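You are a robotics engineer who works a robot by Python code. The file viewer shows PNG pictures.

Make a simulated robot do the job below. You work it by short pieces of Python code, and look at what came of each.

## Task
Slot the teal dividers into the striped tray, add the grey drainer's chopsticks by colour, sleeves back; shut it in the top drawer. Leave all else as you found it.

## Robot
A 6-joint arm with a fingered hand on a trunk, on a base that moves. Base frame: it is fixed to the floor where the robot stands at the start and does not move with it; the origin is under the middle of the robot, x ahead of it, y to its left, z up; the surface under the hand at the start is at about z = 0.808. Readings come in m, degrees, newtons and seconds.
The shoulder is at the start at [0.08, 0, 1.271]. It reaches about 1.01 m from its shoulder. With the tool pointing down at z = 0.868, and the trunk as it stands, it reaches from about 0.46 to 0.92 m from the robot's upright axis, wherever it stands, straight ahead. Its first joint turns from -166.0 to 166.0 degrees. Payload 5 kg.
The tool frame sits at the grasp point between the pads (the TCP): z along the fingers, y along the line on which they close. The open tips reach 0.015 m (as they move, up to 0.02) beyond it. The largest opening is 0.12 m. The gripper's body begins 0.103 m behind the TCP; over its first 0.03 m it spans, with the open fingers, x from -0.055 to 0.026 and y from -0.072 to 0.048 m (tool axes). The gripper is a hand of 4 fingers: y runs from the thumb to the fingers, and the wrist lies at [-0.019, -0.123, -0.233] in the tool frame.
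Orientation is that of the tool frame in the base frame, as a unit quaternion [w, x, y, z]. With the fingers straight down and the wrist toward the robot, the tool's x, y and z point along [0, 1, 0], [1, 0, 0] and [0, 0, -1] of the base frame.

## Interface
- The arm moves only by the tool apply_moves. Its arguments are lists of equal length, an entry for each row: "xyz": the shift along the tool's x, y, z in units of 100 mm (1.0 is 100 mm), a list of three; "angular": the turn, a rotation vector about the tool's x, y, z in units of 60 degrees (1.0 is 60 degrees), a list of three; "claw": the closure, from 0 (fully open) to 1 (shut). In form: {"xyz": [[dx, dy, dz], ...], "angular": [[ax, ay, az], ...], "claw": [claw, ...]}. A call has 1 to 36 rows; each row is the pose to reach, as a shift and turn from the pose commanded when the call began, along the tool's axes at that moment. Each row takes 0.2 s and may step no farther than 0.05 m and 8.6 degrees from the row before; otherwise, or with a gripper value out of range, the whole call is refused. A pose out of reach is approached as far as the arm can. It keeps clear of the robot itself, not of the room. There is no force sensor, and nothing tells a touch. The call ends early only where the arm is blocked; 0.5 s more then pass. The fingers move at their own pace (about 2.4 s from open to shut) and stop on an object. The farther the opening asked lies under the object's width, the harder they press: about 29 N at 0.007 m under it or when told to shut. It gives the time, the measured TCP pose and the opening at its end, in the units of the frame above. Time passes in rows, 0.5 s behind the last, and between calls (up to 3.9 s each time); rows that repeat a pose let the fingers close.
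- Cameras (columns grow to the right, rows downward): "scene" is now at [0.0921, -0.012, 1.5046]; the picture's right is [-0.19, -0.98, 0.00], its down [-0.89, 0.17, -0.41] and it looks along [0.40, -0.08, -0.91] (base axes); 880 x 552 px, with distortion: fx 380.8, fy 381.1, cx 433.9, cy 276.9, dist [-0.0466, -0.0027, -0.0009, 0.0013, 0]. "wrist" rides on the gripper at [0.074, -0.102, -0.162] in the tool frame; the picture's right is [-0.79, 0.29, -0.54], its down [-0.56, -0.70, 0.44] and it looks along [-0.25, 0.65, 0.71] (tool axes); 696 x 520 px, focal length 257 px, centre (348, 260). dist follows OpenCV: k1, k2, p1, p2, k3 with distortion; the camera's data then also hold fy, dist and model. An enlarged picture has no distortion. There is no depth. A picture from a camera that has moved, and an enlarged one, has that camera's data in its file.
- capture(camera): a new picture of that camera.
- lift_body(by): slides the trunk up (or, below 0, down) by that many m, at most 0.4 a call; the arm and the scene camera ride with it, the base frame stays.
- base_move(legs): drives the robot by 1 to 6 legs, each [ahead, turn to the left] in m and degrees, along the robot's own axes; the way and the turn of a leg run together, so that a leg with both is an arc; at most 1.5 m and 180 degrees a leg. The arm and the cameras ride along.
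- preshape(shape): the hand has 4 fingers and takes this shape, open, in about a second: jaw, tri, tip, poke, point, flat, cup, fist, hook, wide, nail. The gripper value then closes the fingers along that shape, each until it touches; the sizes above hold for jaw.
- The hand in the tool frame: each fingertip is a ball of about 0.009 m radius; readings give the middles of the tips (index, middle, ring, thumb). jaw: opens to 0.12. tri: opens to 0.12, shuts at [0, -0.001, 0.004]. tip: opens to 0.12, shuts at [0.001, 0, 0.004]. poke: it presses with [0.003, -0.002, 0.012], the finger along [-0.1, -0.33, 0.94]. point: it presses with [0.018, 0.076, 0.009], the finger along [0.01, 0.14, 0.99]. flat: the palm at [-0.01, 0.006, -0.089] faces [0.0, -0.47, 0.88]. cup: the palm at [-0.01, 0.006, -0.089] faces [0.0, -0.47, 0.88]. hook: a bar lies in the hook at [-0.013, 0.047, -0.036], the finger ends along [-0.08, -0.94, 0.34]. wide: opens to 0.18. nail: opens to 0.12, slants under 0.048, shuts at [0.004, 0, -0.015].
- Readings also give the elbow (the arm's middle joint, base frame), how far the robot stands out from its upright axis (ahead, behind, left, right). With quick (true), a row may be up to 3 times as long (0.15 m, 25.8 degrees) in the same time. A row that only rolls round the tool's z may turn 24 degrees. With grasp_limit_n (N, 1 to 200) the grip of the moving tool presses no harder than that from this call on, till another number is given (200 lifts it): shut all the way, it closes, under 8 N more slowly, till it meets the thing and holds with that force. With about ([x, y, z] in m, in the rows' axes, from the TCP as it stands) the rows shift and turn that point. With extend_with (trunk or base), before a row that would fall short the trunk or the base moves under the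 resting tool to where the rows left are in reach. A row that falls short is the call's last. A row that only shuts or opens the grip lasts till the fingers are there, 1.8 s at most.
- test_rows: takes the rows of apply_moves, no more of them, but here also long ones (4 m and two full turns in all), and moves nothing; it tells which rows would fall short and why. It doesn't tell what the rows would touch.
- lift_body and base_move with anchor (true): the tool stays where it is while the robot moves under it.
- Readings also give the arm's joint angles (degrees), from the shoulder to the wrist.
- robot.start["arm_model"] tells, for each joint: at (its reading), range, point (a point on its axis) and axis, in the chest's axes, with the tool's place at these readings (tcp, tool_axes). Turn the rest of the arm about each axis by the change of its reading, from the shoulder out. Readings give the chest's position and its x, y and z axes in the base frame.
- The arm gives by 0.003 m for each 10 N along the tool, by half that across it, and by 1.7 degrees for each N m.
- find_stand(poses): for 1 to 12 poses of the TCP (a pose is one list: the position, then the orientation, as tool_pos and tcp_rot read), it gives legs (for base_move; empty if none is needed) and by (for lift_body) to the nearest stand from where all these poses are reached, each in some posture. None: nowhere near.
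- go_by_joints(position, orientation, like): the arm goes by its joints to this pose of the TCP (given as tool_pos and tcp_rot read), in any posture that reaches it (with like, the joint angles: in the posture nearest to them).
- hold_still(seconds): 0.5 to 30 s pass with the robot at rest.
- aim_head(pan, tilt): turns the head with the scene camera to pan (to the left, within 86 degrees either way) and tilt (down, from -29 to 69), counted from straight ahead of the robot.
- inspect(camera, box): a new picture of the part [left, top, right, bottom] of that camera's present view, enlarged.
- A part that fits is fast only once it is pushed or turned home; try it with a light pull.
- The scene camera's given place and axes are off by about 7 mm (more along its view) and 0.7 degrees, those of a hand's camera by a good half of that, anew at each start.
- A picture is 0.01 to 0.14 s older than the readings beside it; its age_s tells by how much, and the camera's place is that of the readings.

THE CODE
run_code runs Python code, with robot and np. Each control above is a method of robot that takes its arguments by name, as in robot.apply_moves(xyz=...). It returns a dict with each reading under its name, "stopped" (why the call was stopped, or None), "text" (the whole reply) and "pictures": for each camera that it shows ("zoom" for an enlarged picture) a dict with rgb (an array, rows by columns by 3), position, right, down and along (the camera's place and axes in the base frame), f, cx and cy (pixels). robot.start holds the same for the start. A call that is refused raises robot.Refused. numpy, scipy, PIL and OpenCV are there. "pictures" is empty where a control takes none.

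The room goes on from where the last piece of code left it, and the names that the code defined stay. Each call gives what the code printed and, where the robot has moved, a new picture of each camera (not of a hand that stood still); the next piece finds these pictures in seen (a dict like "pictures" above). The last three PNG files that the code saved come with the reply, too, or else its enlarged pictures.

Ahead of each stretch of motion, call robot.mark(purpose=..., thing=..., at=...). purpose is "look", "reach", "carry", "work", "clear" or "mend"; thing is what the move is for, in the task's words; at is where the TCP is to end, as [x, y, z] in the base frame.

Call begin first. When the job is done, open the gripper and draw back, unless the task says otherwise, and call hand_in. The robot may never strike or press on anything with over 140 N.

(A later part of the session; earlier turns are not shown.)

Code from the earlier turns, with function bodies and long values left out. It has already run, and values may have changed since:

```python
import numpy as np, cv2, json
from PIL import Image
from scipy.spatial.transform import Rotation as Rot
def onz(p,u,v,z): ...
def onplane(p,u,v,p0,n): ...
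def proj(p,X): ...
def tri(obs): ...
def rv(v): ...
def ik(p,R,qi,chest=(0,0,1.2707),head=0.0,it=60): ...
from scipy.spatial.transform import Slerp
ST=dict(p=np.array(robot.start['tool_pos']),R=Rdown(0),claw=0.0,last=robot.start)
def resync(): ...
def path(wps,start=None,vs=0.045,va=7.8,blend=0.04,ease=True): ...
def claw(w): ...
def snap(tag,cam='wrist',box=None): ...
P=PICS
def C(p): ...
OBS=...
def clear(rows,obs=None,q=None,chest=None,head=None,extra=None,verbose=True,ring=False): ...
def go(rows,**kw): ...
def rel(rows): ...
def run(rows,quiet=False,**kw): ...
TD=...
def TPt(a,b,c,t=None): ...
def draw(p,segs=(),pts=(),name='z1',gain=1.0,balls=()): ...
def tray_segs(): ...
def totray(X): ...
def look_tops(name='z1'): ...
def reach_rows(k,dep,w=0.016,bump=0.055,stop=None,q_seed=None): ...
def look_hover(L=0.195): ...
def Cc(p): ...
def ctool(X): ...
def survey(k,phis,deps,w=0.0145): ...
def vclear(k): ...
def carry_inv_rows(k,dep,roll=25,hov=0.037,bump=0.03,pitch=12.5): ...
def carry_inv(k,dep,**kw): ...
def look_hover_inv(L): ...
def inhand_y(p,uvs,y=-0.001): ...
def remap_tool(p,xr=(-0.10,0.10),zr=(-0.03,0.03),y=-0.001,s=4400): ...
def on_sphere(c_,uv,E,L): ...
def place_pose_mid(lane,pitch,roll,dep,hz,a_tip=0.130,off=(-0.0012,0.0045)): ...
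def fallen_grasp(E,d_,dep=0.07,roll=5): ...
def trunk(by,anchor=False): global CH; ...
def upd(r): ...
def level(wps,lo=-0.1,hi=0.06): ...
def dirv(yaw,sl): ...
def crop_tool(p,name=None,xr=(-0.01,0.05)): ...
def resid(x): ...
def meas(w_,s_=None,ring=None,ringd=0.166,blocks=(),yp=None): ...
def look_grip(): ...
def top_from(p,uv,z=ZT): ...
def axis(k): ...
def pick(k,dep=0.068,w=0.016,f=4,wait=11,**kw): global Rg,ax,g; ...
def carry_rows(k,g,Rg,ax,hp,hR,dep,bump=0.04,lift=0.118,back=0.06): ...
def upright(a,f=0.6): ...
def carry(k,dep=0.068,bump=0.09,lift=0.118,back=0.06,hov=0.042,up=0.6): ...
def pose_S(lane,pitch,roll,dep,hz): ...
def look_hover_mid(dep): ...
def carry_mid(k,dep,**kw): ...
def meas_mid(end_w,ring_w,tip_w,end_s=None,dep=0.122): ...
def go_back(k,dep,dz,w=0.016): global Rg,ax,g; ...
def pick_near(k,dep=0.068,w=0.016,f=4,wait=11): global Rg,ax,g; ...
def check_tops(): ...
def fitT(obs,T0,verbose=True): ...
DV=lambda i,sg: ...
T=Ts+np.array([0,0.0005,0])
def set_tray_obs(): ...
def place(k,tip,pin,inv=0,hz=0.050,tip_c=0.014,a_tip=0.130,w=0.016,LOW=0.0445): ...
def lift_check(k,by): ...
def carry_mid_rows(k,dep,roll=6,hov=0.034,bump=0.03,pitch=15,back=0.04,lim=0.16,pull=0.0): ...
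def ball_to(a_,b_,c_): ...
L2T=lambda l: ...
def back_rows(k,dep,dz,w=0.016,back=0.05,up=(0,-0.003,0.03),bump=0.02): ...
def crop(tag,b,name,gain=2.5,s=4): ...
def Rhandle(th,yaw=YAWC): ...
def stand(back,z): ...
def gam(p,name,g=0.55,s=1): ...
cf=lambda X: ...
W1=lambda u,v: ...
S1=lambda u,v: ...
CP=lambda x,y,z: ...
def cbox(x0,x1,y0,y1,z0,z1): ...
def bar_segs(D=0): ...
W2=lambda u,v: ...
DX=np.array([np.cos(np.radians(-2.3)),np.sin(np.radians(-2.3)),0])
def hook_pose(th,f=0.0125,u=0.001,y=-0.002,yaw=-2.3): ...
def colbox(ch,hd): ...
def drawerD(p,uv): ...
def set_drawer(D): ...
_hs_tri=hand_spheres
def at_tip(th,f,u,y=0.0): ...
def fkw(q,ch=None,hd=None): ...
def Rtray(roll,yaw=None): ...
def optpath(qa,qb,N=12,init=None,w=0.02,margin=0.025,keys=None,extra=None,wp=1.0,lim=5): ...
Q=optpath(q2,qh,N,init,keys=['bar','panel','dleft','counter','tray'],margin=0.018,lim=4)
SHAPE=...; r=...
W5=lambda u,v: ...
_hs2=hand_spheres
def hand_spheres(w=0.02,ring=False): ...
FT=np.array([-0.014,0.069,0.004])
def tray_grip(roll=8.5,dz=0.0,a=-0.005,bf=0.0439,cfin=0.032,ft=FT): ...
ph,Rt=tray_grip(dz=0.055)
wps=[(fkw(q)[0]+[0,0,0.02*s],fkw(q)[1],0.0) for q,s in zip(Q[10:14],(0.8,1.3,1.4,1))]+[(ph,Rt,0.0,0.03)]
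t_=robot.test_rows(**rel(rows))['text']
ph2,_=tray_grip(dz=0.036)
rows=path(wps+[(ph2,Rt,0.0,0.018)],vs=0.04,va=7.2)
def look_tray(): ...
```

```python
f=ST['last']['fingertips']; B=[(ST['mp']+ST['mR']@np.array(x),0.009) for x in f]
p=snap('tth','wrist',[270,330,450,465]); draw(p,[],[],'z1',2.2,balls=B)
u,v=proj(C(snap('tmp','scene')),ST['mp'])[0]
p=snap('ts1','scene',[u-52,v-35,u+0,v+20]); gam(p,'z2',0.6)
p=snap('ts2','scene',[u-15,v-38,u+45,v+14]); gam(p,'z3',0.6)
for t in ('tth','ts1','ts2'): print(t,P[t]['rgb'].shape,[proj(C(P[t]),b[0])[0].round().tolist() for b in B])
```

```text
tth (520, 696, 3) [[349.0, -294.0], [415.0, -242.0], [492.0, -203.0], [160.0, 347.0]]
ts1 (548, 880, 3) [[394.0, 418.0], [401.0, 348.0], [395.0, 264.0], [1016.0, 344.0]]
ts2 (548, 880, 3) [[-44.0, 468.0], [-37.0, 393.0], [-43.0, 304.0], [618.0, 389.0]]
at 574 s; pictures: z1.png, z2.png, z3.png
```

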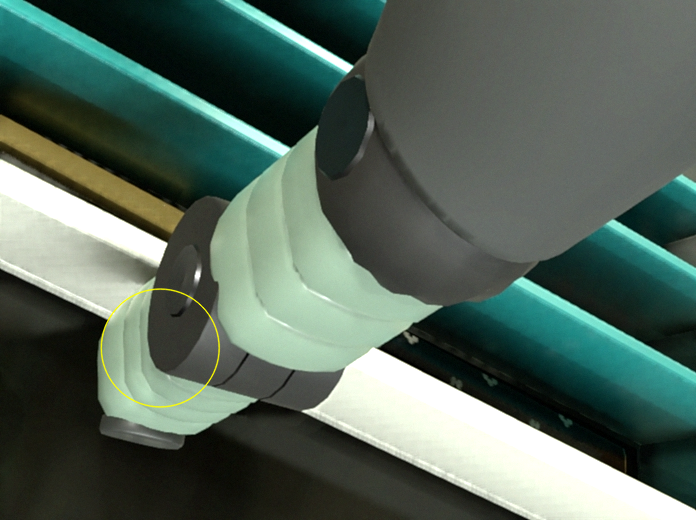

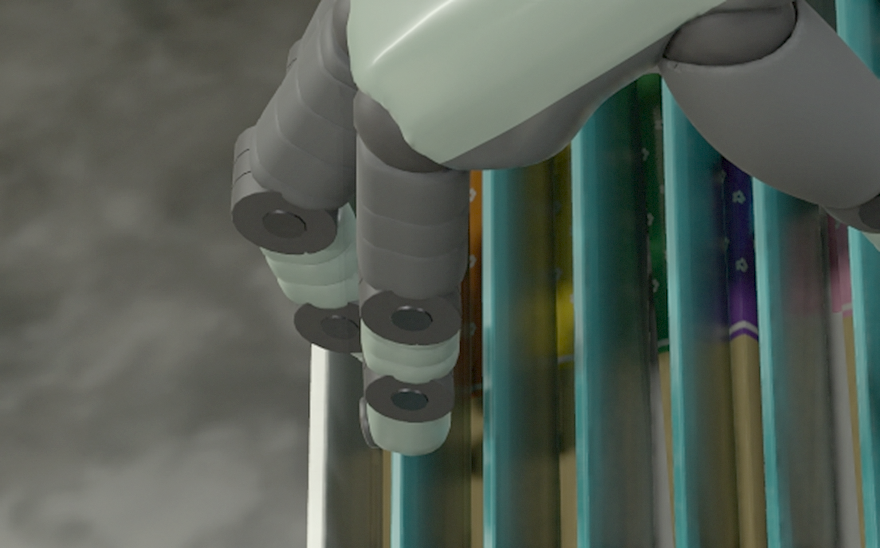

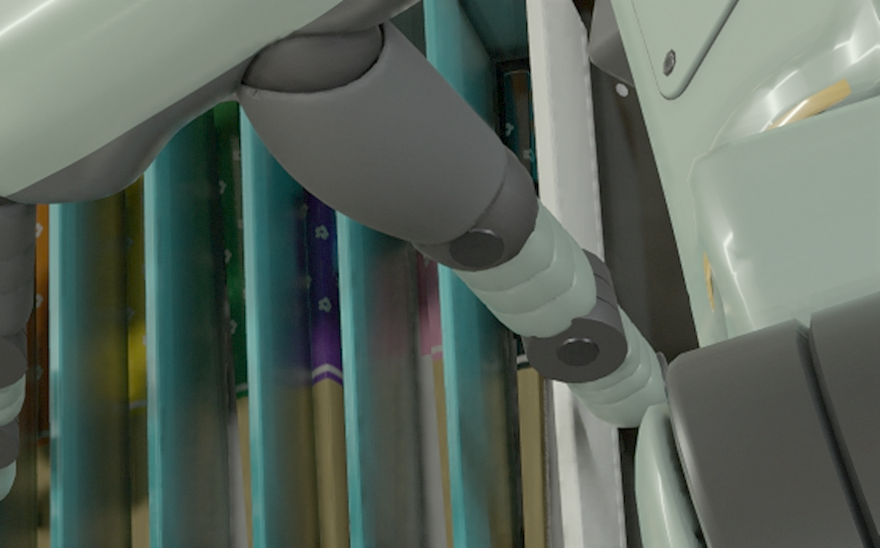

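```python
tl=lambda X: ST['mR'].T@(X-ST['mp'])
for n,s_,w_ in (('iDIP',('ts1',410,399),('tw',293,158)),('iPIP',('ts1',411,318),('tw',385,95)),('tIP',('ts2',577,351),('tth',183,280)),('tMCP',('ts2',476,247),('tth',345,128))):
    X,res=tri([(C(P[s_[0]]),*s_[1:]),(C(P[w_[0]]),*w_[1:])]); print(n,(tl(X)*1e3).round(1),'tray',(totray(X)*1e3).round(1),np.round(res,4))
for n,t,uv,x in (('iDIP','ts1',(410,399),0.019),('iPIP','ts1',(411,318),0.021),('mPIP','ts1',(284,222),-0.002),('mDIP','ts1',(341,327),-0.003),('itip','ts1',(409,418),0.008),('tIP','ts2',(577,351),0.012),('tMCP','ts2',(476,247),0.014),('ttip','ts2',(627,390),0.001)):
    X=onplane(C(P[t]),*uv,ST['mp']+ST['mR'][:,0]*x,ST['mR'][:,0]); print(n,(tl(X)*1e3).round(1))
for n,t,uv,x in (('iDIP','tw',(293,158),0.019),('iPIP','tw',(385,95),0.021),('tIP','tth',(183,280),0.012),('tMCP','tth',(345,128),0.014)):
    X=onplane(C(P[t]),*uv,ST['mp']+ST['mR'][:,0]*x,ST['mR'][:,0]); print('w',n,(tl(X)*1e3).round(1))
```

```text
iDIP [ 20.   59.5 -16.2] tray [-24.6  35.2  75.4] [0.0004 0.0004]
iPIP [ 21.6  49.8 -43.6] tray [-25.8  21.8 101.1] [0.0001 0.0001]
tIP [ 13.  -66.5 -24.1] tray [-18.4 -90.6  65.3] [0. 0.]
tMCP [ 17.8 -54.4 -62.7] tray [-22.5 -84.1 105.3] [0.0001 0.0001]
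iDIP [ 19.   59.8 -14.5]
iPIP [ 21.   50.1 -42.7]
mPIP [ -2.   73.9 -50.8]
mDIP [ -3.   74.6 -15.7]
itip [ 8.  66.5  4.1]
tIP [ 12.  -66.3 -23.1]
tMCP [ 14.  -53.5 -58.8]
ttip [  1.  -72.    2.7]
w iDIP [ 19.   61.8 -14.5]
w iPIP [ 21.   51.3 -42.5]
w tIP [ 12. -66. -22.]
w tMCP [ 14.  -51.5 -56.1]
at 574 s; pictures: none, as the robot has not moved
```

```python
def tray_grip(w,roll=11.5,pitch=2.0,dz=0.0,a=-0.005,bf=0.0214,cfin=0.036):
    ay=np.array([-np.sin(T[2]),np.cos(T[2]),0]); R=rv(ay*np.radians(pitch))@Rtray(roll)
    return TPt(a+0.014,bf,cfin+dz)-R@np.array([-0.014,w/2+0.009,0.0045]),R
WP=0.098
p1,R1=tray_grip(WP,dz=0.0155); pg,_=tray_grip(WP)
print([(totray(p_+R1@np.array(t))*1e3).round(1) for p_ in (p1,pg) for t in ([0.008,0.058,0.0042],[-0.014,0.058,0.0045],[-0.036,0.058,0],[0,-0.059,0.0025])])
print(ik(pg,R1,ST['q'],ST['chest'],ST['head'])[:2])
sl=Slerp([0,1],Rot.from_matrix([ST['R'],R1])); Rm=lambda s: sl(s).as_matrix()
up_=np.array([0,0,0.004])
rows=[(ST['p']+(p1+up_-ST['p'])*0.35,Rm(0.35),0.0),(ST['p']+(p1+up_-ST['p'])*0.8,Rm(0.8),0.0),(p1+up_*0.7,R1,claw(0.11)),(p1,R1,claw(WP)),(p1,R1,claw(WP))]
t_=robot.test_rows(**rel(rows+[(pg,R1,claw(WP))]))['text']; print(t_)
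if t_.startswith('every'):
    r=run(rows); print(r['fingertips'])
    f=ST['last']['fingertips']; B=[(ST['mp']+ST['mR']@np.array(x),0.009) for x in f]
    print('tips tray',[(totray(x[0])*1e3).round(1).tolist() for x in B])
    u,v=proj(C(snap('tmp','scene')),ST['mp'])[0]
    p=snap('ts','scene',[u-48,v-36,u+42,v+21]); draw(p,tray_segs(),[],'z1',1.6,balls=B)
    p=snap('tw','wrist',[305,220,425,310]); draw(p,tray_segs(),[],'z2',2.0,balls=B)
    p=snap('tth','wrist',[255,320,435,455]); draw(p,tray_segs(),[],'z3',2.0,balls=B)
```

```text
[array([-13. ,  21.3,  52.6]), array([ 9. , 21.4, 51.5]), array([31.1, 20.5, 55.1]), array([ -5.7, -93.6,  30.6]), array([-13. ,  21.3,  37.1]), array([ 9. , 21.4, 36. ]), array([31.1, 20.5, 39.6]), array([ -5.7, -93.6,  15.1])]
(array([ -9.3648,  58.2574,   0.    ,  20.5264,  49.586 , -78.2033, -91.9564]), np.float64(7.795993428406728e-07))
every row is in reach
fingertips at the last pose, as now bent (base frame): [[0.569, 0.114, 0.849], [0.591, 0.114, 0.848], [0.613, 0.112, 0.851], [0.573, -0.023, 0.823]]
t 576.0 pos [0.5748, 0.0445, 0.8542] dpos mm [ 0.3 -2.3  0.4] drot [ 0.18 -0.02  0.18] w 0.0956 q [-9.2, 56.4, 0.0, 27.0, 49.1, -81.5, -88.6] chest [-0.1725, -0.1903, 1.3273] stop None
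[[0.0077, 0.0557, 0.0057], [-0.014, 0.0575, 0.0041], [-0.0353, 0.0594, -0.0002], [-0.0004, -0.0529, 0.0039]]
tips tray [[-12.5, 17.0, 51.2], [9.2, 18.5, 52.4], [30.6, 19.6, 56.3], [-4.8, -89.7, 30.7]]
at 576 s; pictures: scene, wrist, z1.png, z2.png, z3.png
```

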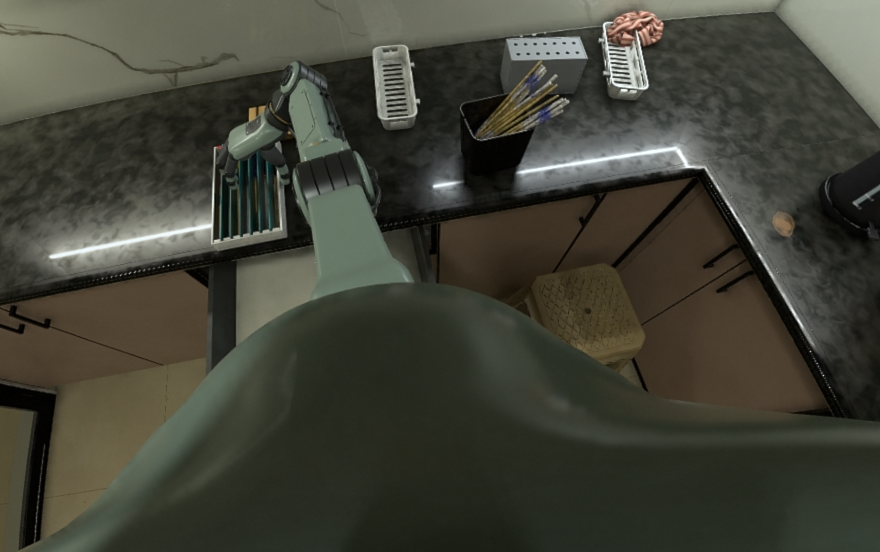

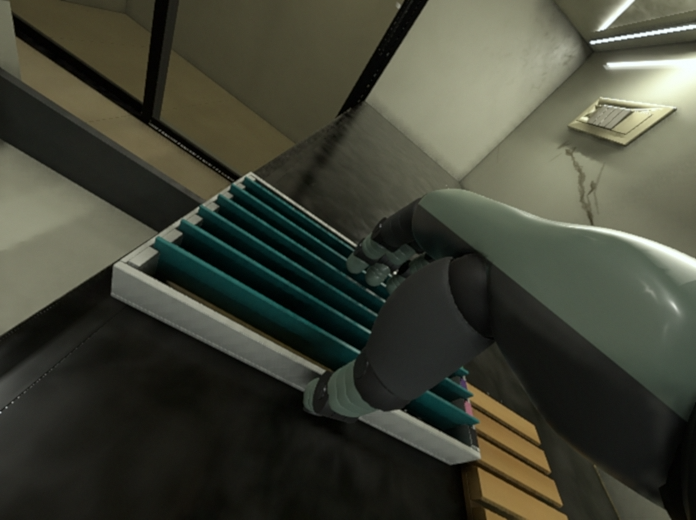

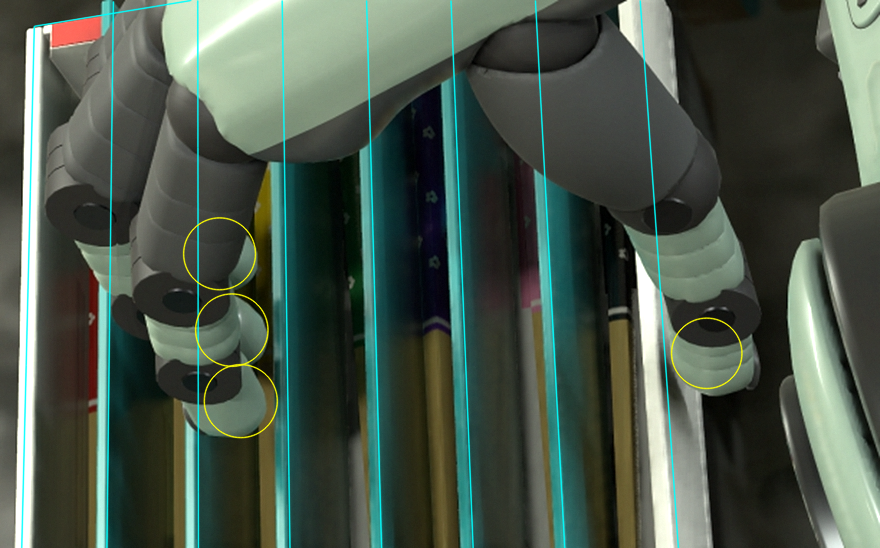

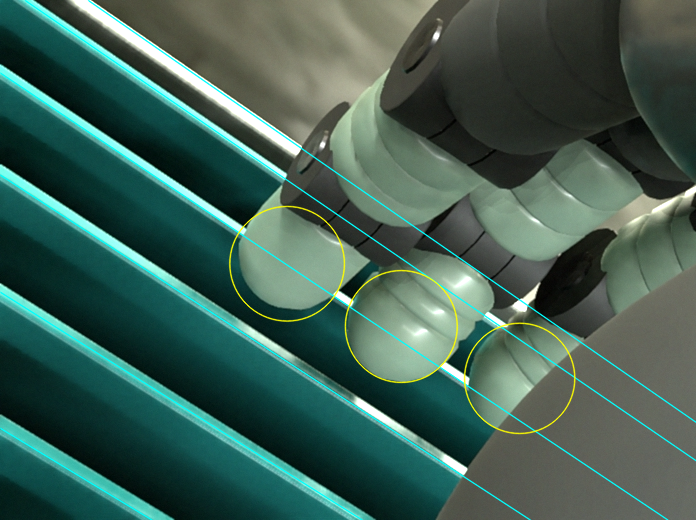

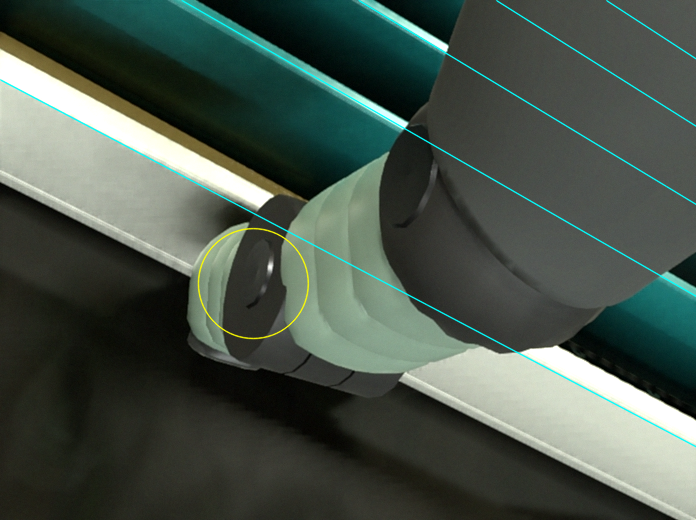

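```python
rr=robot.capture(camera='wrist'); print({k:v for k,v in rr.items() if k not in('pictures','text')})
cs,cw=C(P['ts']),C(P['tw'])
# divider 2 (right of lane) and divider 1 (left) top-centre lines, seen by each camera
for n,c_,pts_ in (('scene',cs,[(281,300),(284,450),(192,500),(190,440)]),('wrist',cw,[(100,228),(300,360),(430,446),(100,133),(340,296)])):
    print(n,[(totray(onz(c_,u,v,TD['z0']+0.0396))*1e3).round(1).tolist() for u,v in pts_])
X,res=tri([(cs,230,401),(cw,292,256)]); print('index ball',(totray(X)*1e3).round(1),res)
X,res=tri([(cs,232,330),(cw,402,325)]); print('middle ball',(totray(X)*1e3).round(1),res)
X,res=tri([(cs,716,356),(C(P['tth']),250,292)]); print('thumb ball',(totray(X)*1e3).round(1),res)
for n,t,uv,x in (('iDIP','ts',(199,381),0.019),('iPIP','ts',(180,299),0.021),('mPIP','ts',(94,214),-0.002),('itip','ts',(230,401),0.008),('mtip','ts',(232,330),-0.014),('tIP','ts',(716,319),0.012),('ttip','ts',(716,356),0.0)):
    X=onplane(C(P[t]),*uv,ST['mp']+ST['mR'][:,0]*x,ST['mR'][:,0]); print(n,(totray(X)*1e3).round(1))
X=onplane(cw,455,290,ST['mp']+ST['mR'][:,0]*-0.014,ST['mR'][:,0]); print('mid pad upper',(totray(X)*1e3).round(1))
```

```text
{'stopped': None, 'taken': ''}
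scene [[28.1, 12.2, 39.6], [-19.9, 12.0, 39.6], [-30.3, 34.3, 39.6], [-11.6, 34.8, 39.6]]
wrist [[-39.6, 13.4, 39.6], [-0.7, 13.1, 39.6], [26.2, 12.8, 39.6], [-45.9, 34.4, 39.6], [4.2, 34.0, 39.6]]
index ball [-11.9  19.6  51.1] [4.488294375075713e-05, 4.488294375090074e-05]
middle ball [ 9.  18.3 52.7] [0.0001795597934929281, 0.00017955979349293217]
thumb ball [ -4.6 -91.   29.2] [0.0005808256752397025, 0.00058082567523967]
iDIP [-23.1  17.   71.9]
iPIP [-24.1   7.6 100.3]
mPIP [ -0.9  23.8 107.3]
itip [-12.8  19.1  52. ]
mtip [ 9.2 18.4 52.3]
tIP [ -16.3 -100.    54.8]
ttip [ -5.2 -91.6  29.5]
mid pad upper [ 9.7 15.9 65.6]
at 576 s; pictures: none, as the robot has not moved
```

```python
by=np.array([-np.sin(T[2]),np.cos(T[2]),0]); ax_=np.array([np.cos(T[2]),np.sin(T[2]),0])
WP=0.102
R2=rv(by*np.radians(2.0))@ST['R']; mt=np.array([-0.014,0.058,0.0042])
mid0=ST['p']+ST['R']@mt
p2=mid0+by*0.0022-R2@mt; pg=p2-[0,0,0.0155]
rows=[(p2,R2,claw(WP)),(p2-[0,0,0.002],R2,claw(WP)),(p2-[0,0,0.007],R2,claw(WP)),(p2-[0,0,0.012],R2,claw(WP)),(pg,R2,claw(WP))]
t_=robot.test_rows(**rel(rows))['text']; print(t_.split('\n')[0])
def look_t():
    f=ST['last']['fingertips']; B=[(ST['mp']+ST['mR']@np.array(x),0.009) for x in f]
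    print(f,'tips tray',[(totray(x[0])*1e3).round(1).tolist() for x in B])
    u,v=proj(C(snap('tmp','scene')),ST['mp'])[0]
    p=snap('ts','scene',[u-48,v-36,u+42,v+21]); draw(p,[],[],'z1',1.6,balls=B)
    p=snap('tw','wrist',[305,220,425,310]); draw(p,tray_segs(),[],'z2',2.0,balls=B)
    p=snap('tf'); draw(p,tray_segs(),[],'z3',2.0)
if t_.startswith('every'):
    r=run(rows,grasp_limit_n=20); look_t()
```

```text
would fall short: row 3, 4, 5 (row 3: the arm is stretched; short by 0.004 m and 0.0 degrees; the last pose is in reach with the trunk moved by -0.05 m; with extend_with the robot looks for a place from which the rows are in reach)
at 576 s; pictures: scene, wrist
```

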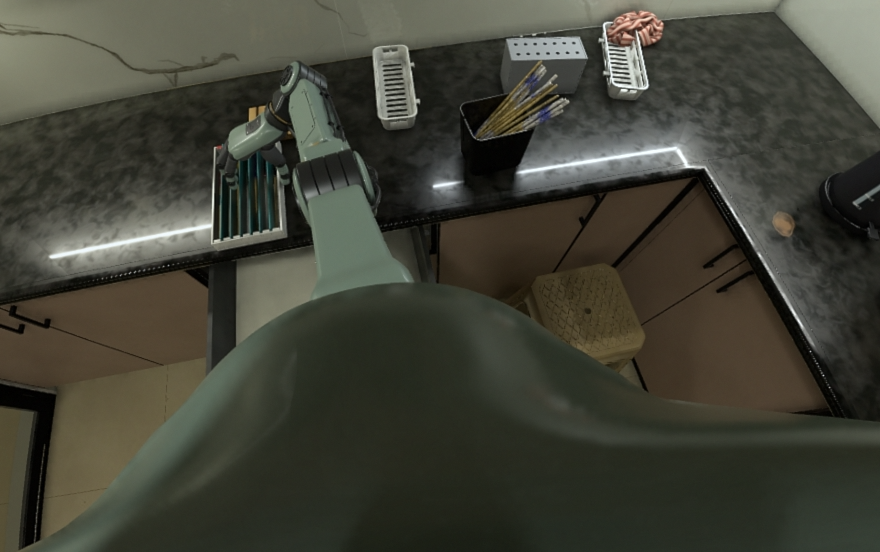

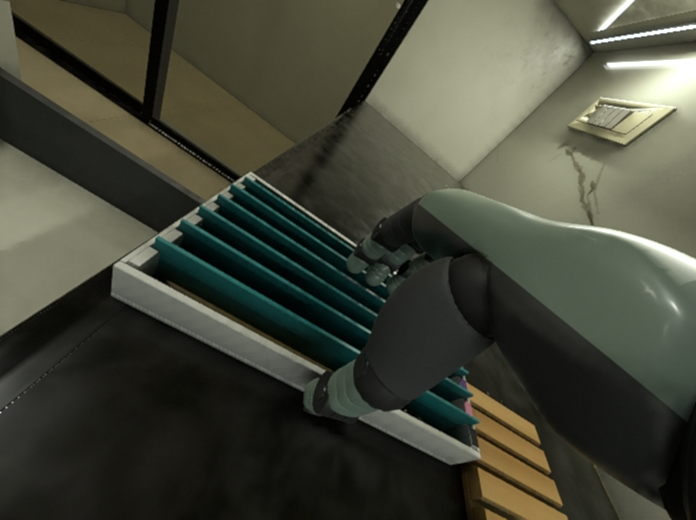

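```python
R2=ST['R'].copy(); p2=ST['p']+by*0.0022-ax_*0.001; pg=p2-[0,0,0.0158]
rows=[(p2,R2,claw(WP)),(p2-[0,0,0.002],R2,claw(WP)),(p2-[0,0,0.007],R2,claw(WP)),(p2-[0,0,0.012],R2,claw(WP)),(pg,R2,claw(WP))]
t_=robot.test_rows(**rel(rows))['text']; print(t_.split('\n')[0])
if t_.startswith('every'):
    r=run(rows,grasp_limit_n=20); look_t()
```

```text
every row is in reach
t 577.4 pos [0.5739, 0.0477, 0.8386] dpos mm [ 0.3 -1.3  0.6] drot [0.18 0.11 0.08] w 0.1023 q [-9.4, 59.2, 0.0, 18.4, 50.0, -77.7, -93.0] chest [-0.1723, -0.1903, 1.3273] stop None
[[0.0084, 0.0594, 0.0051], [-0.014, 0.06, 0.0046], [-0.0359, 0.0604, 0.0006], [-0.0001, -0.0611, 0.0035]] tips tray [[-14.1, 23.7, 37.0], [8.3, 24.2, 36.8], [30.4, 23.9, 40.0], [-6.3, -94.6, 13.9]]
at 577 s; pictures: scene, wrist, z1.png, z2.png, z3.png
```

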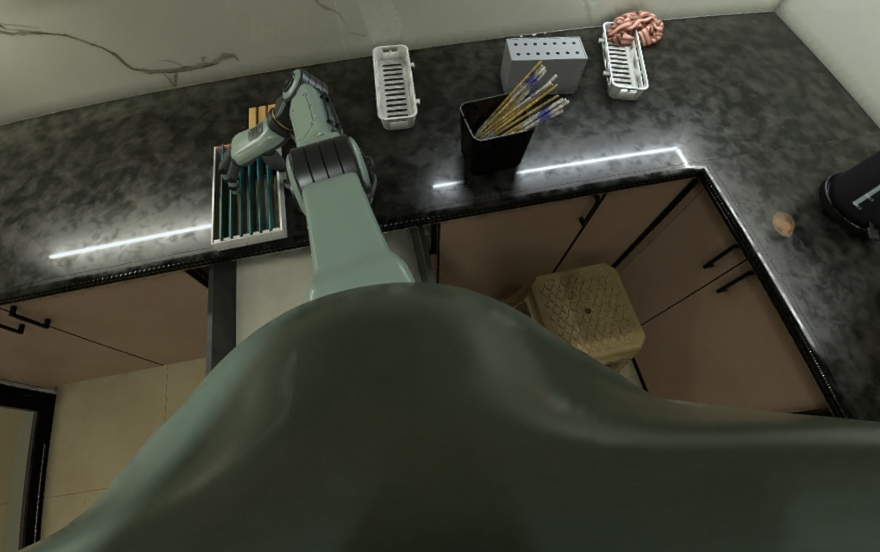

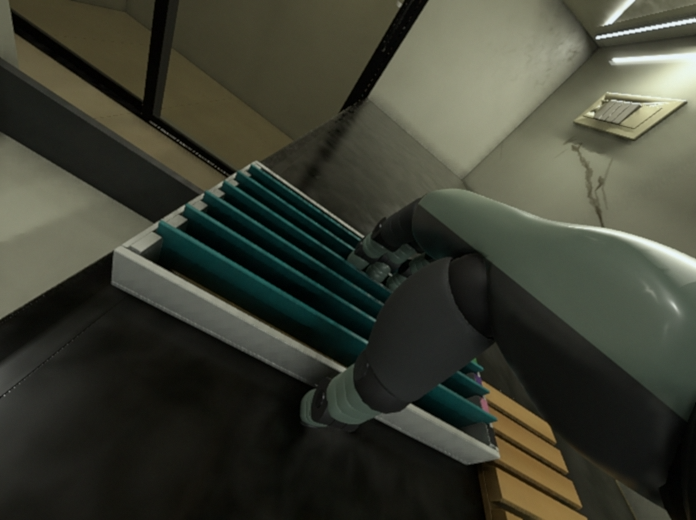

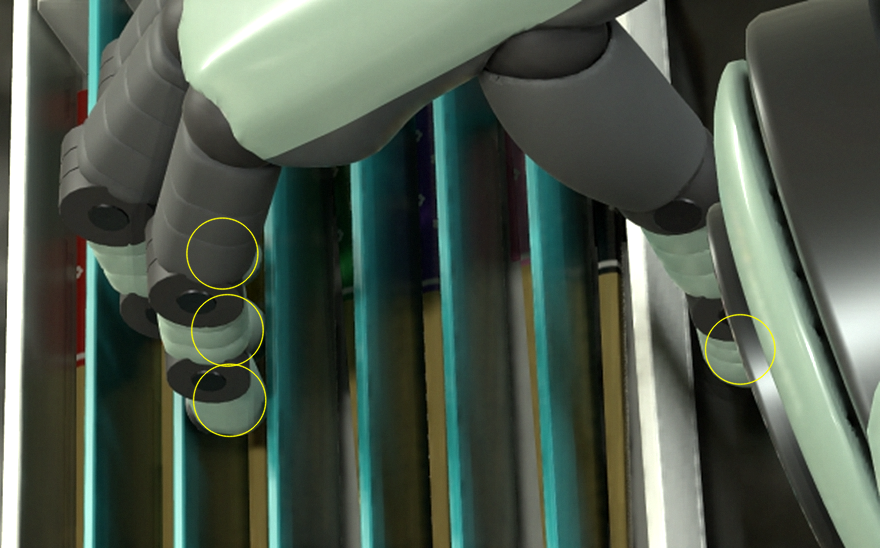

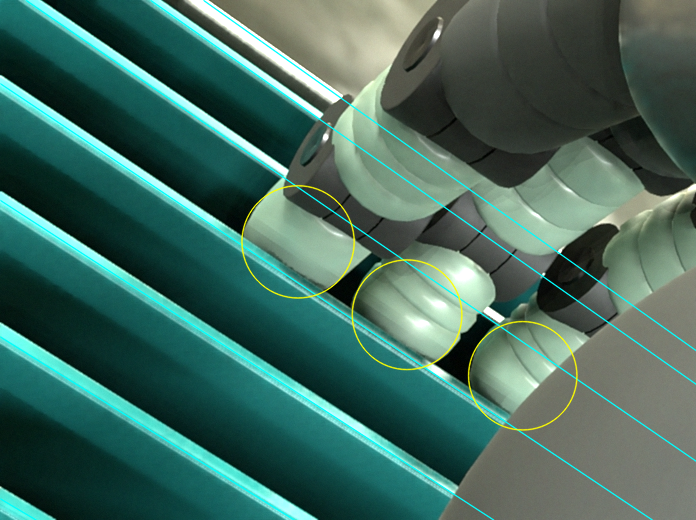

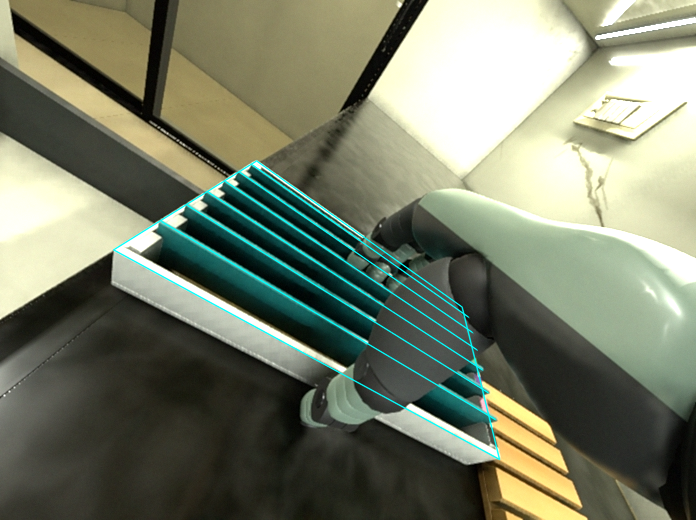

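```python
pg2=pg-[0,0,0.0012]-ax_*0.0005+by*0.001
rows=[(pg2,R2,1.0)]*13
t_=robot.test_rows(**rel(rows))['text']; print(t_.split('\n')[0])
if not t_.startswith('every'): pg2=pg.copy(); rows=[(pg2,R2,1.0)]*13
r=run(rows,grasp_limit_n=20); look_t(); P['g0']=P['tf']; P['g0w']=P['tw']
```

```text
every row is in reach
t 580.0 pos [0.5741, 0.0492, 0.8369] dpos mm [ 1.  -0.9  0.1] drot [-0.04  0.06  0.54] w 0.0902 q [-9.6, 59.5, 0.0, 17.6, 49.8, -77.3, -93.4] chest [-0.1726, -0.1901, 1.3273] stop None
[[0.0073, 0.0534, 0.0047], [-0.0141, 0.0551, 0.005], [-0.0365, 0.056, 0.0002], [-0.0003, -0.0535, 0.0034]] tips tray [[-13.3, 19.2, 34.2], [8.1, 21.2, 33.5], [30.7, 21.3, 37.6], [-5.4, -85.7, 14.0]]
at 582 s; pictures: scene, wrist, z1.png, z2.png, z3.png
```

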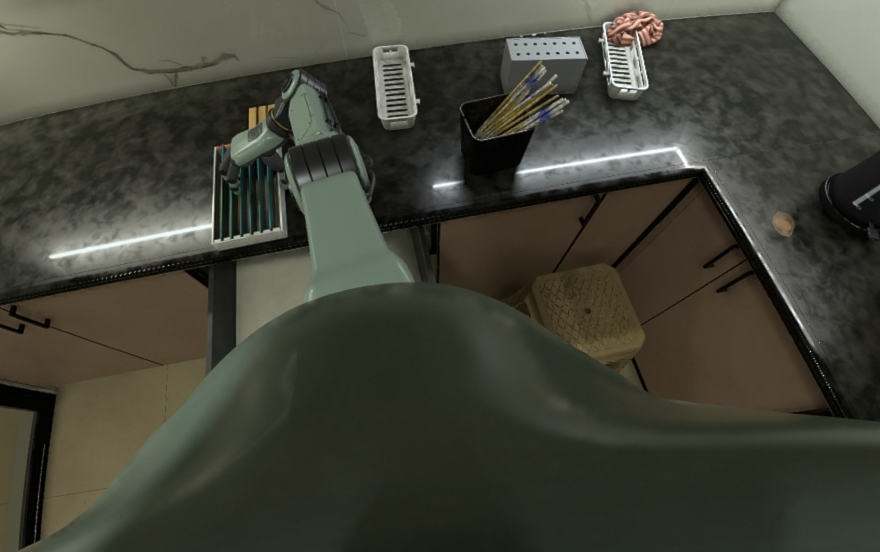

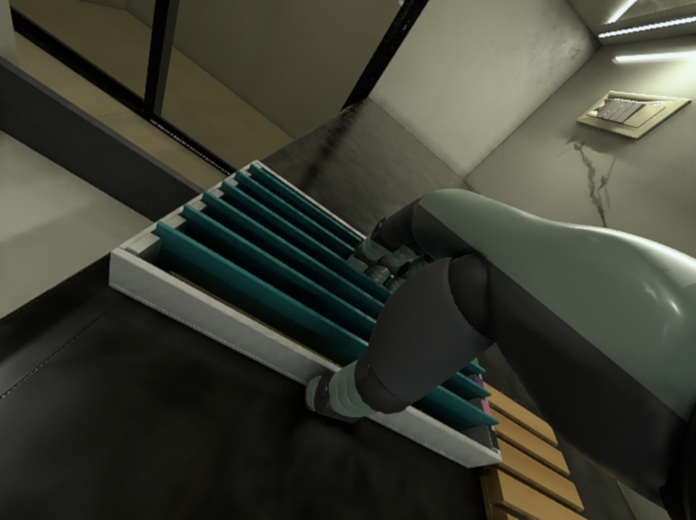

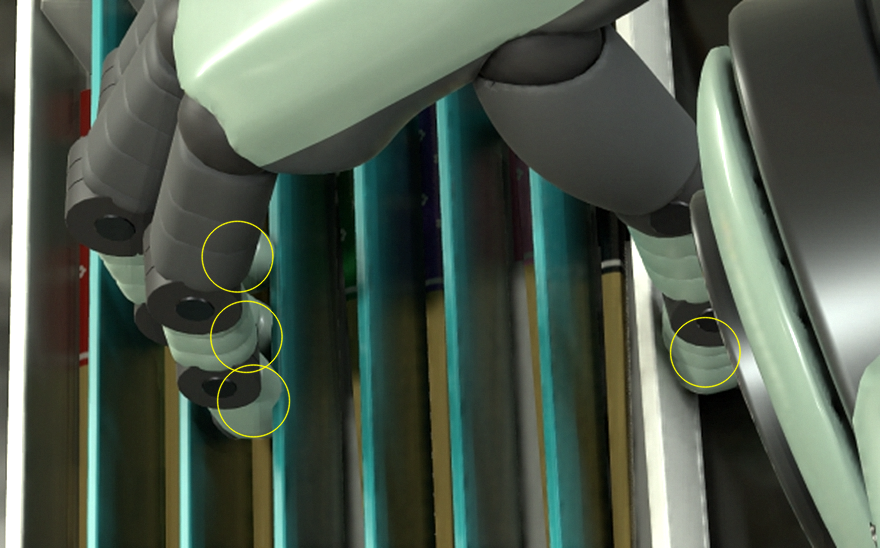

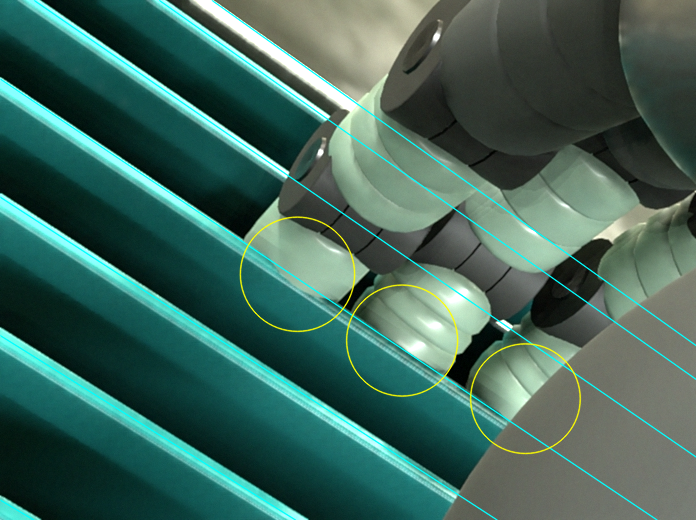

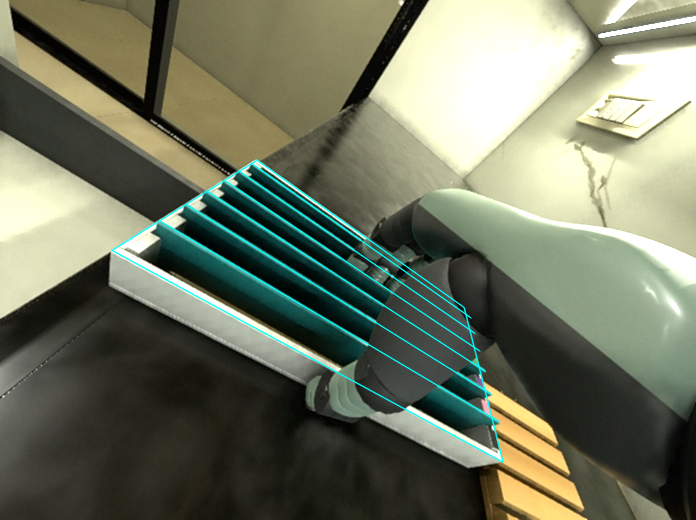

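```python
robot.mark(purpose='carry',thing='filled tray into the top drawer',at=[0.242,0.055,0.655])
rows=[(pg2+[0,0,z],R2,1.0) for z in (0.002,0.005,0.009,0.012)]
r=run(rows); look_t(); P['g1']=P['tf']; P['g1w']=P['tw']
def blend(a,b,name):
    A=P[a]['rgb'].astype(float).mean(2); B_=P[b]['rgb'].astype(float).mean(2)
    im=np.stack([A,B_,B_],2); Image.fromarray(np.clip(255*(im/255)**0.55,0,255).astype(np.uint8)).resize((1392,1040),Image.BICUBIC).save(name+'.png')
blend('g0','g1','z3')
```

```text
t 582.9 pos [0.5724, 0.0475, 0.8475] dpos mm [-0.7 -2.6 -1.3] drot [-0.16  0.1   0.2 ] w 0.0895 q [-9.5, 56.3, 0.0, 26.1, 48.9, -80.8, -89.0] chest [-0.1719, -0.1897, 1.3267] stop None
[[0.0077, 0.0544, 0.0054], [-0.0133, 0.0544, 0.0057], [-0.0361, 0.0557, 0.0009], [-0.0003, -0.0535, 0.0034]] tips tray [[-15.0, 18.7, 44.3], [5.9, 18.8, 43.2], [28.9, 19.2, 47.3], [-7.4, -87.5, 24.7]]
at 585 s; pictures: scene, wrist, z1.png, z2.png, z3.png
```

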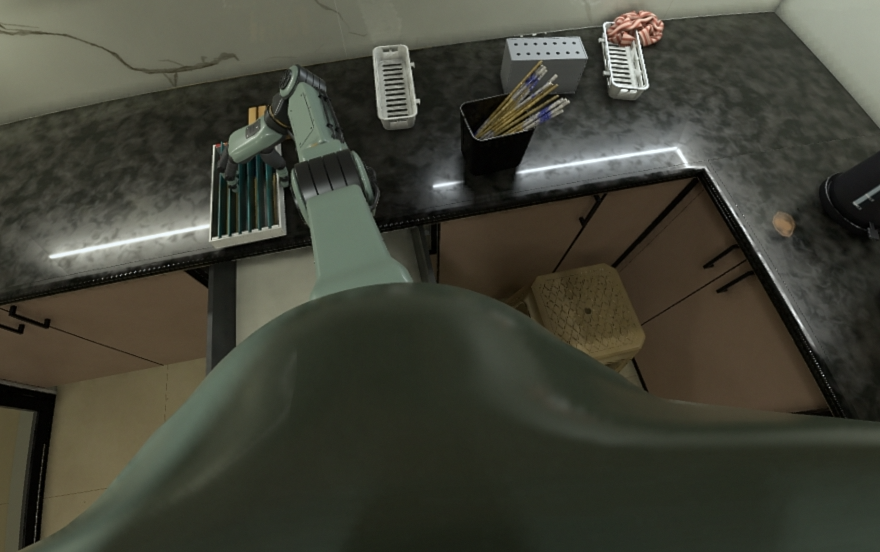

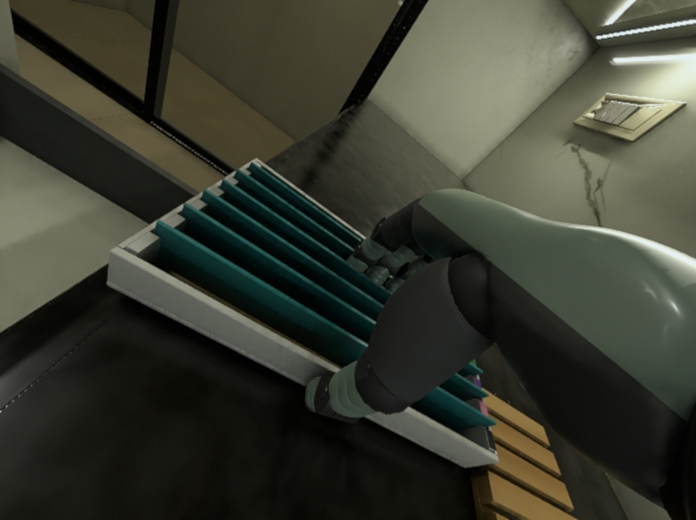

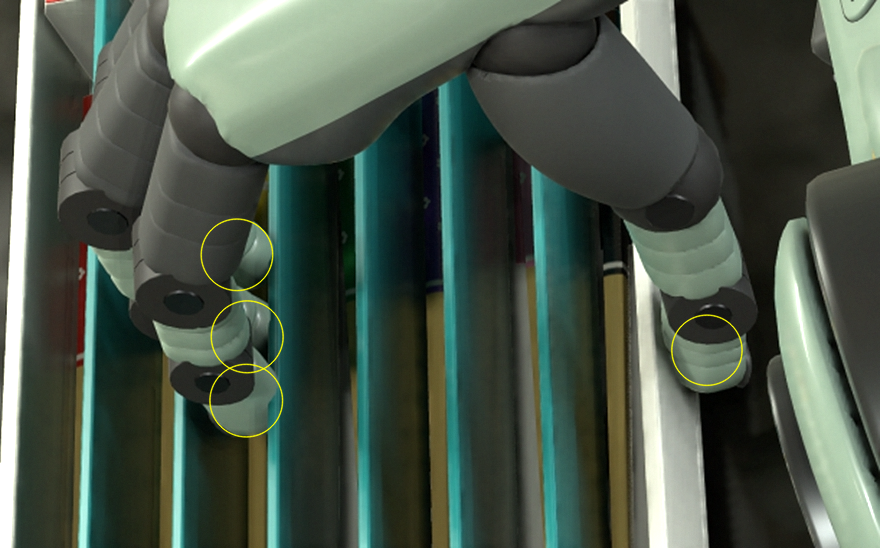

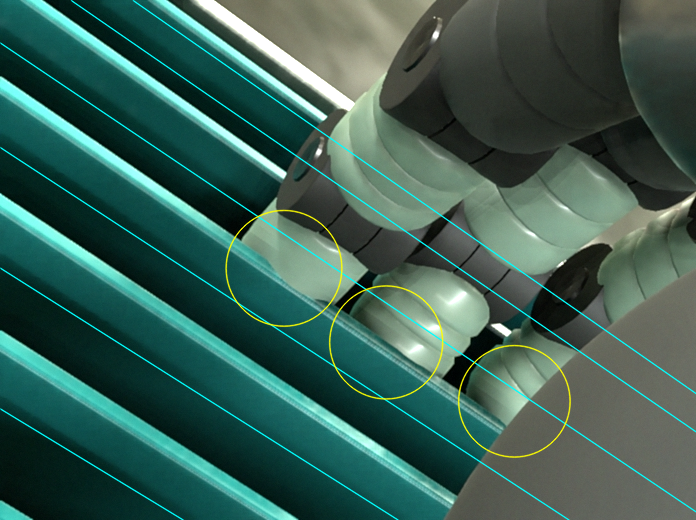

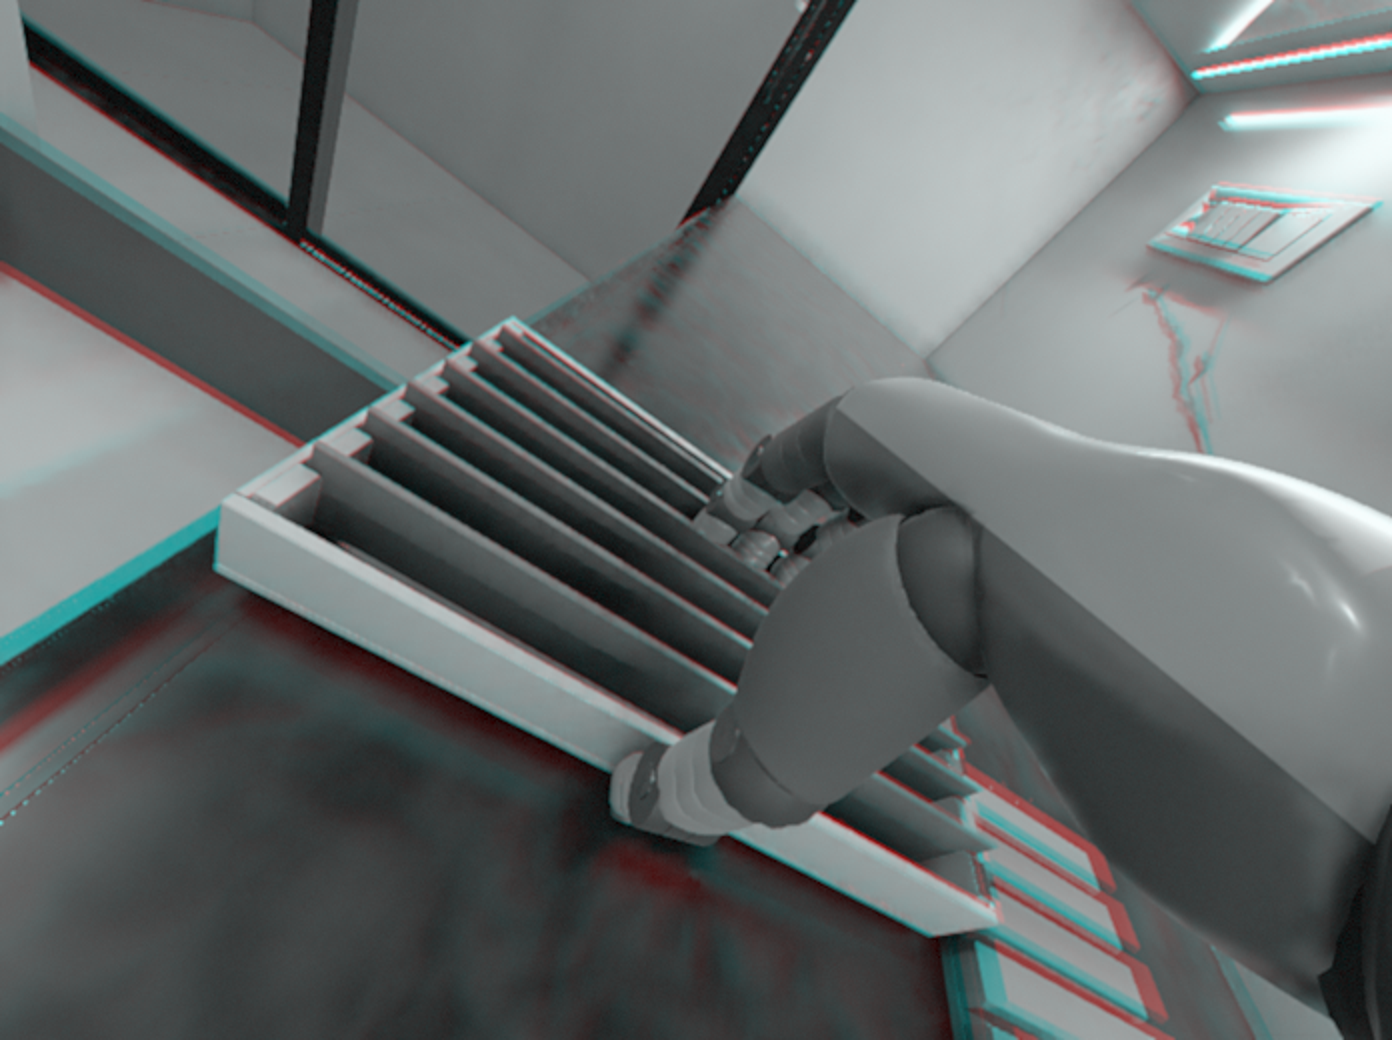

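```python
snap('g2'); snap('g2w','wrist',[305,220,425,310])
def shift(a,b,box_):
    A=cv2.cvtColor(P[a]['rgb'],cv2.COLOR_RGB2GRAY).astype(np.float32)[box_[1]:box_[3],box_[0]:box_[2]]; B_=cv2.cvtColor(P[b]['rgb'],cv2.COLOR_RGB2GRAY).astype(np.float32)[box_[1]:box_[3],box_[0]:box_[2]]
    M_=np.eye(2,3,dtype=np.float32); cc,M_=cv2.findTransformECC(A,B_,M_,cv2.MOTION_TRANSLATION,(3,100,1e-5),None,3); return M_[:,2].round(2).tolist()
BX=[[115,245,165,280],[215,178,262,215],[430,405,480,455]]
for a,b in (('g0','g1'),('g1','g2')): print(a,b,[shift(a,b,x) for x in BX])
# tray in the tool frame (as gripped on the counter)
Tg=P['g0']; TT=lambda a,b,c: Tg['tR'].T@(TPt(a,b+0.0003,c)-Tg['tp'])
TS=np.array([[*TT(a,b,c),0.003] for a in (-0.142,0.142) for b in np.linspace(-0.077,0.077,5) for c in (0.003,0.036)]+[[*TT(a,b,0.003),0.003] for a in np.linspace(-0.1,0.1,9) for b in (-0.077,0.077)])
tc=TT(0,0,0); print('tray centre in tool',tc)
OBS['panel']=cbox(0.052,0.07,-0.32,0.295,0.591,0.782); OBS['dleft']=cbox(0.06,0.54,0.233,0.25,0.60,0.74); OBS['dfloor']=cbox(0.06,0.54,-0.27,0.24,0.60,0.623)
OB2={k:v for k,v in OBS.items() if k!='tray'}
R3=rv([0,0,np.radians(-0.9)])@R2
off=ST['p']-ST['mp']; print(off)
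def tray_at(xc,yc,zb): return CP(xc,yc,zb)-R3@tc
pA=ST['p']+[0,0,0.010]-DX*0.03; pB=tray_at(0.243,0.100,0.8088+0.022); pC=tray_at(0.243,0.100,0.623+0.032)
rows=path([(pA,R2,1.0,0.012),(pB,R3,1.0,0.028),(pB-[0,0,0.03],R3,1.0,0.018),(pC,R3,1.0,0.026)])
e,b,qs=clear(rows,obs=OB2,extra=TS); print(len(rows),robot.test_rows(**rel(rows))['text'].split('\n')[0]); print(qs[::3].round())
for p_,R_,c_ in rows[11:20]: print(cf(p_+R_@TT(0.1446,0,0)).round(4))
```

```text
g0 g1 [[-0.9200000166893005, -0.4699999988079071], [-0.12999999523162842, -1.2100000381469727], [-0.9599999785423279, 1.5099999904632568]]
g1 g2 [[0.05999999865889549, -0.009999999776482582], [0.019999999552965164, 0.029999999329447746], [0.029999999329447746, -0.029999999329447746]]
tray centre in tool [-0.007  0.028  0.034]
[0.0007 0.0026 0.0013]
n 23 ikerr 0.0 limit margin 14.0 qend [-16.  -3.   0.  94.  48. -81. -77.] maxstep 9.2 {'counter': (0.0128, 0, 31), 'stand': (0.0157, 0, 41), 'face': (0.0479, 22, 49), 'bar': (0.0422, 21, 32), 'panel': (0.0275, 18, 32), 'dfloor': (0.0318, 22, 31)}
23 every row is in reach
[[ -10.   54.    0.   31.   49.  -82.  -87.]
 [ -10.   44.    0.   54.   48.  -90.  -78.]
 [ -11.   30.    0.   79.   48.  -96.  -68.]
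 [ -13.   18.    0.   97.   49. -100.  -62.]
 [ -15.    7.    0.  112.   48. -101.  -57.]
 [ -16.    0.    0.  116.   47.  -98.  -59.]
 [ -16.   -2.    0.  106.   47.  -89.  -68.]
 [ -16.   -3.    0.   95.   47.  -81.  -76.]]
[0.4602 0.1024 0.831 ]
[0.4326 0.1012 0.831 ]
[0.4066 0.1    0.83  ]
[0.3912 0.0993 0.8221]
[0.3876 0.0992 0.8054]
[0.3876 0.0992 0.783 ]
[0.3876 0.0992 0.7577]
[0.3876 0.0992 0.732 ]
[0.3876 0.0992 0.7063]
at 587 s; pictures: scene, wrist, 961_zoom.png
```

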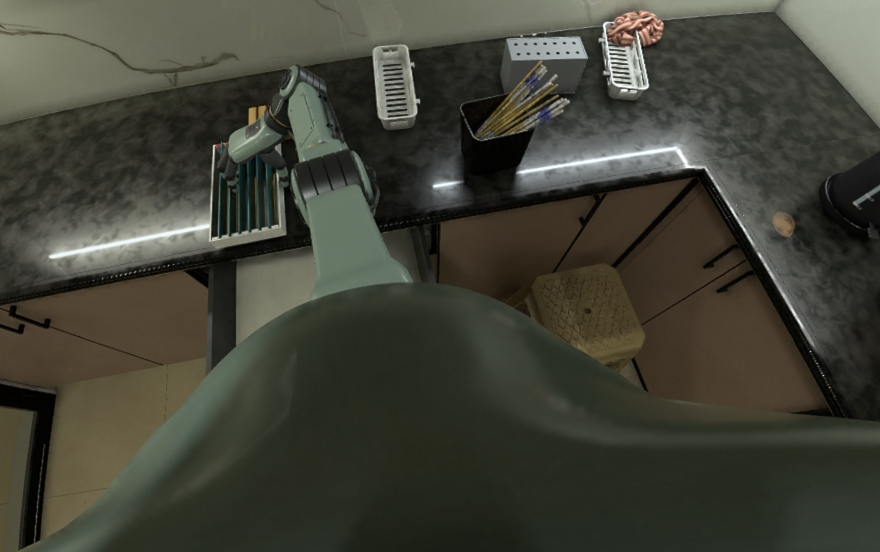

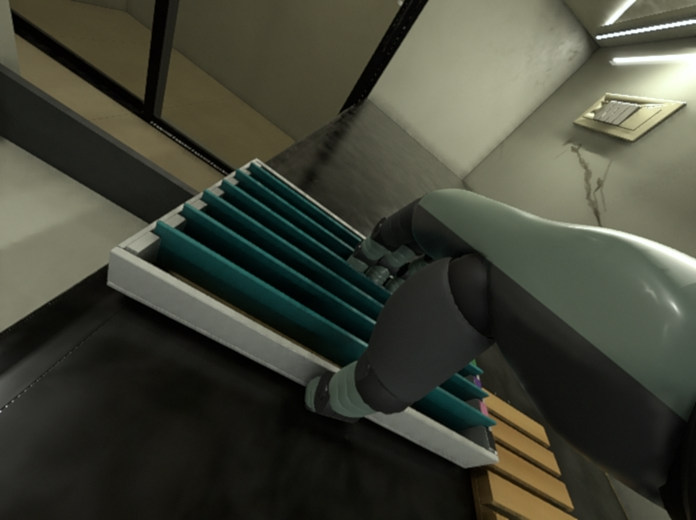

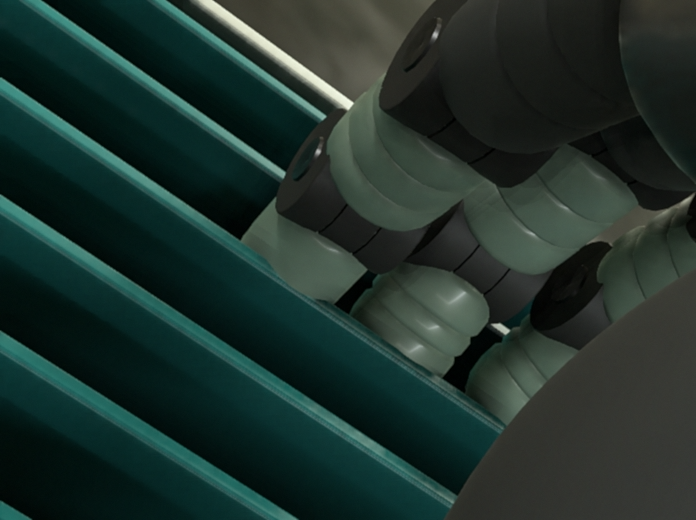

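```python
r=run(rows); print(r['fingertips'])
p=snap('g3'); print('g2 g3',[shift('g2','g3',x) for x in BX]); gam(p,'z1',0.55,1.5)
p=snap('g3s','scene',[190,225,350,335]); gam(p,'z2',0.55)
```

```text
t 594.3 pos [0.2405, 0.0509, 0.6827] dpos mm [ 0.6 -3.6 -0.3] drot [-0.17  0.06  0.4 ] w 0.0882 q [-15.9, -2.4, 0.0, 93.3, 47.4, -81.0, -77.9] chest [-0.1723, -0.1896, 1.3267] stop None
[[0.0077, 0.0532, 0.0046], [-0.0133, 0.0544, 0.0057], [-0.035, 0.0545, 0.0], [-0.0003, -0.0542, 0.0041]]
g2 g3 [[-0.25999999046325684, 1.7100000381469727], [0.019999999552965164, 1.2300000190734863], [-1.850000023841858, 0.009999999776482582]]
at 595 s; pictures: scene, wrist, z1.png, z2.png
```

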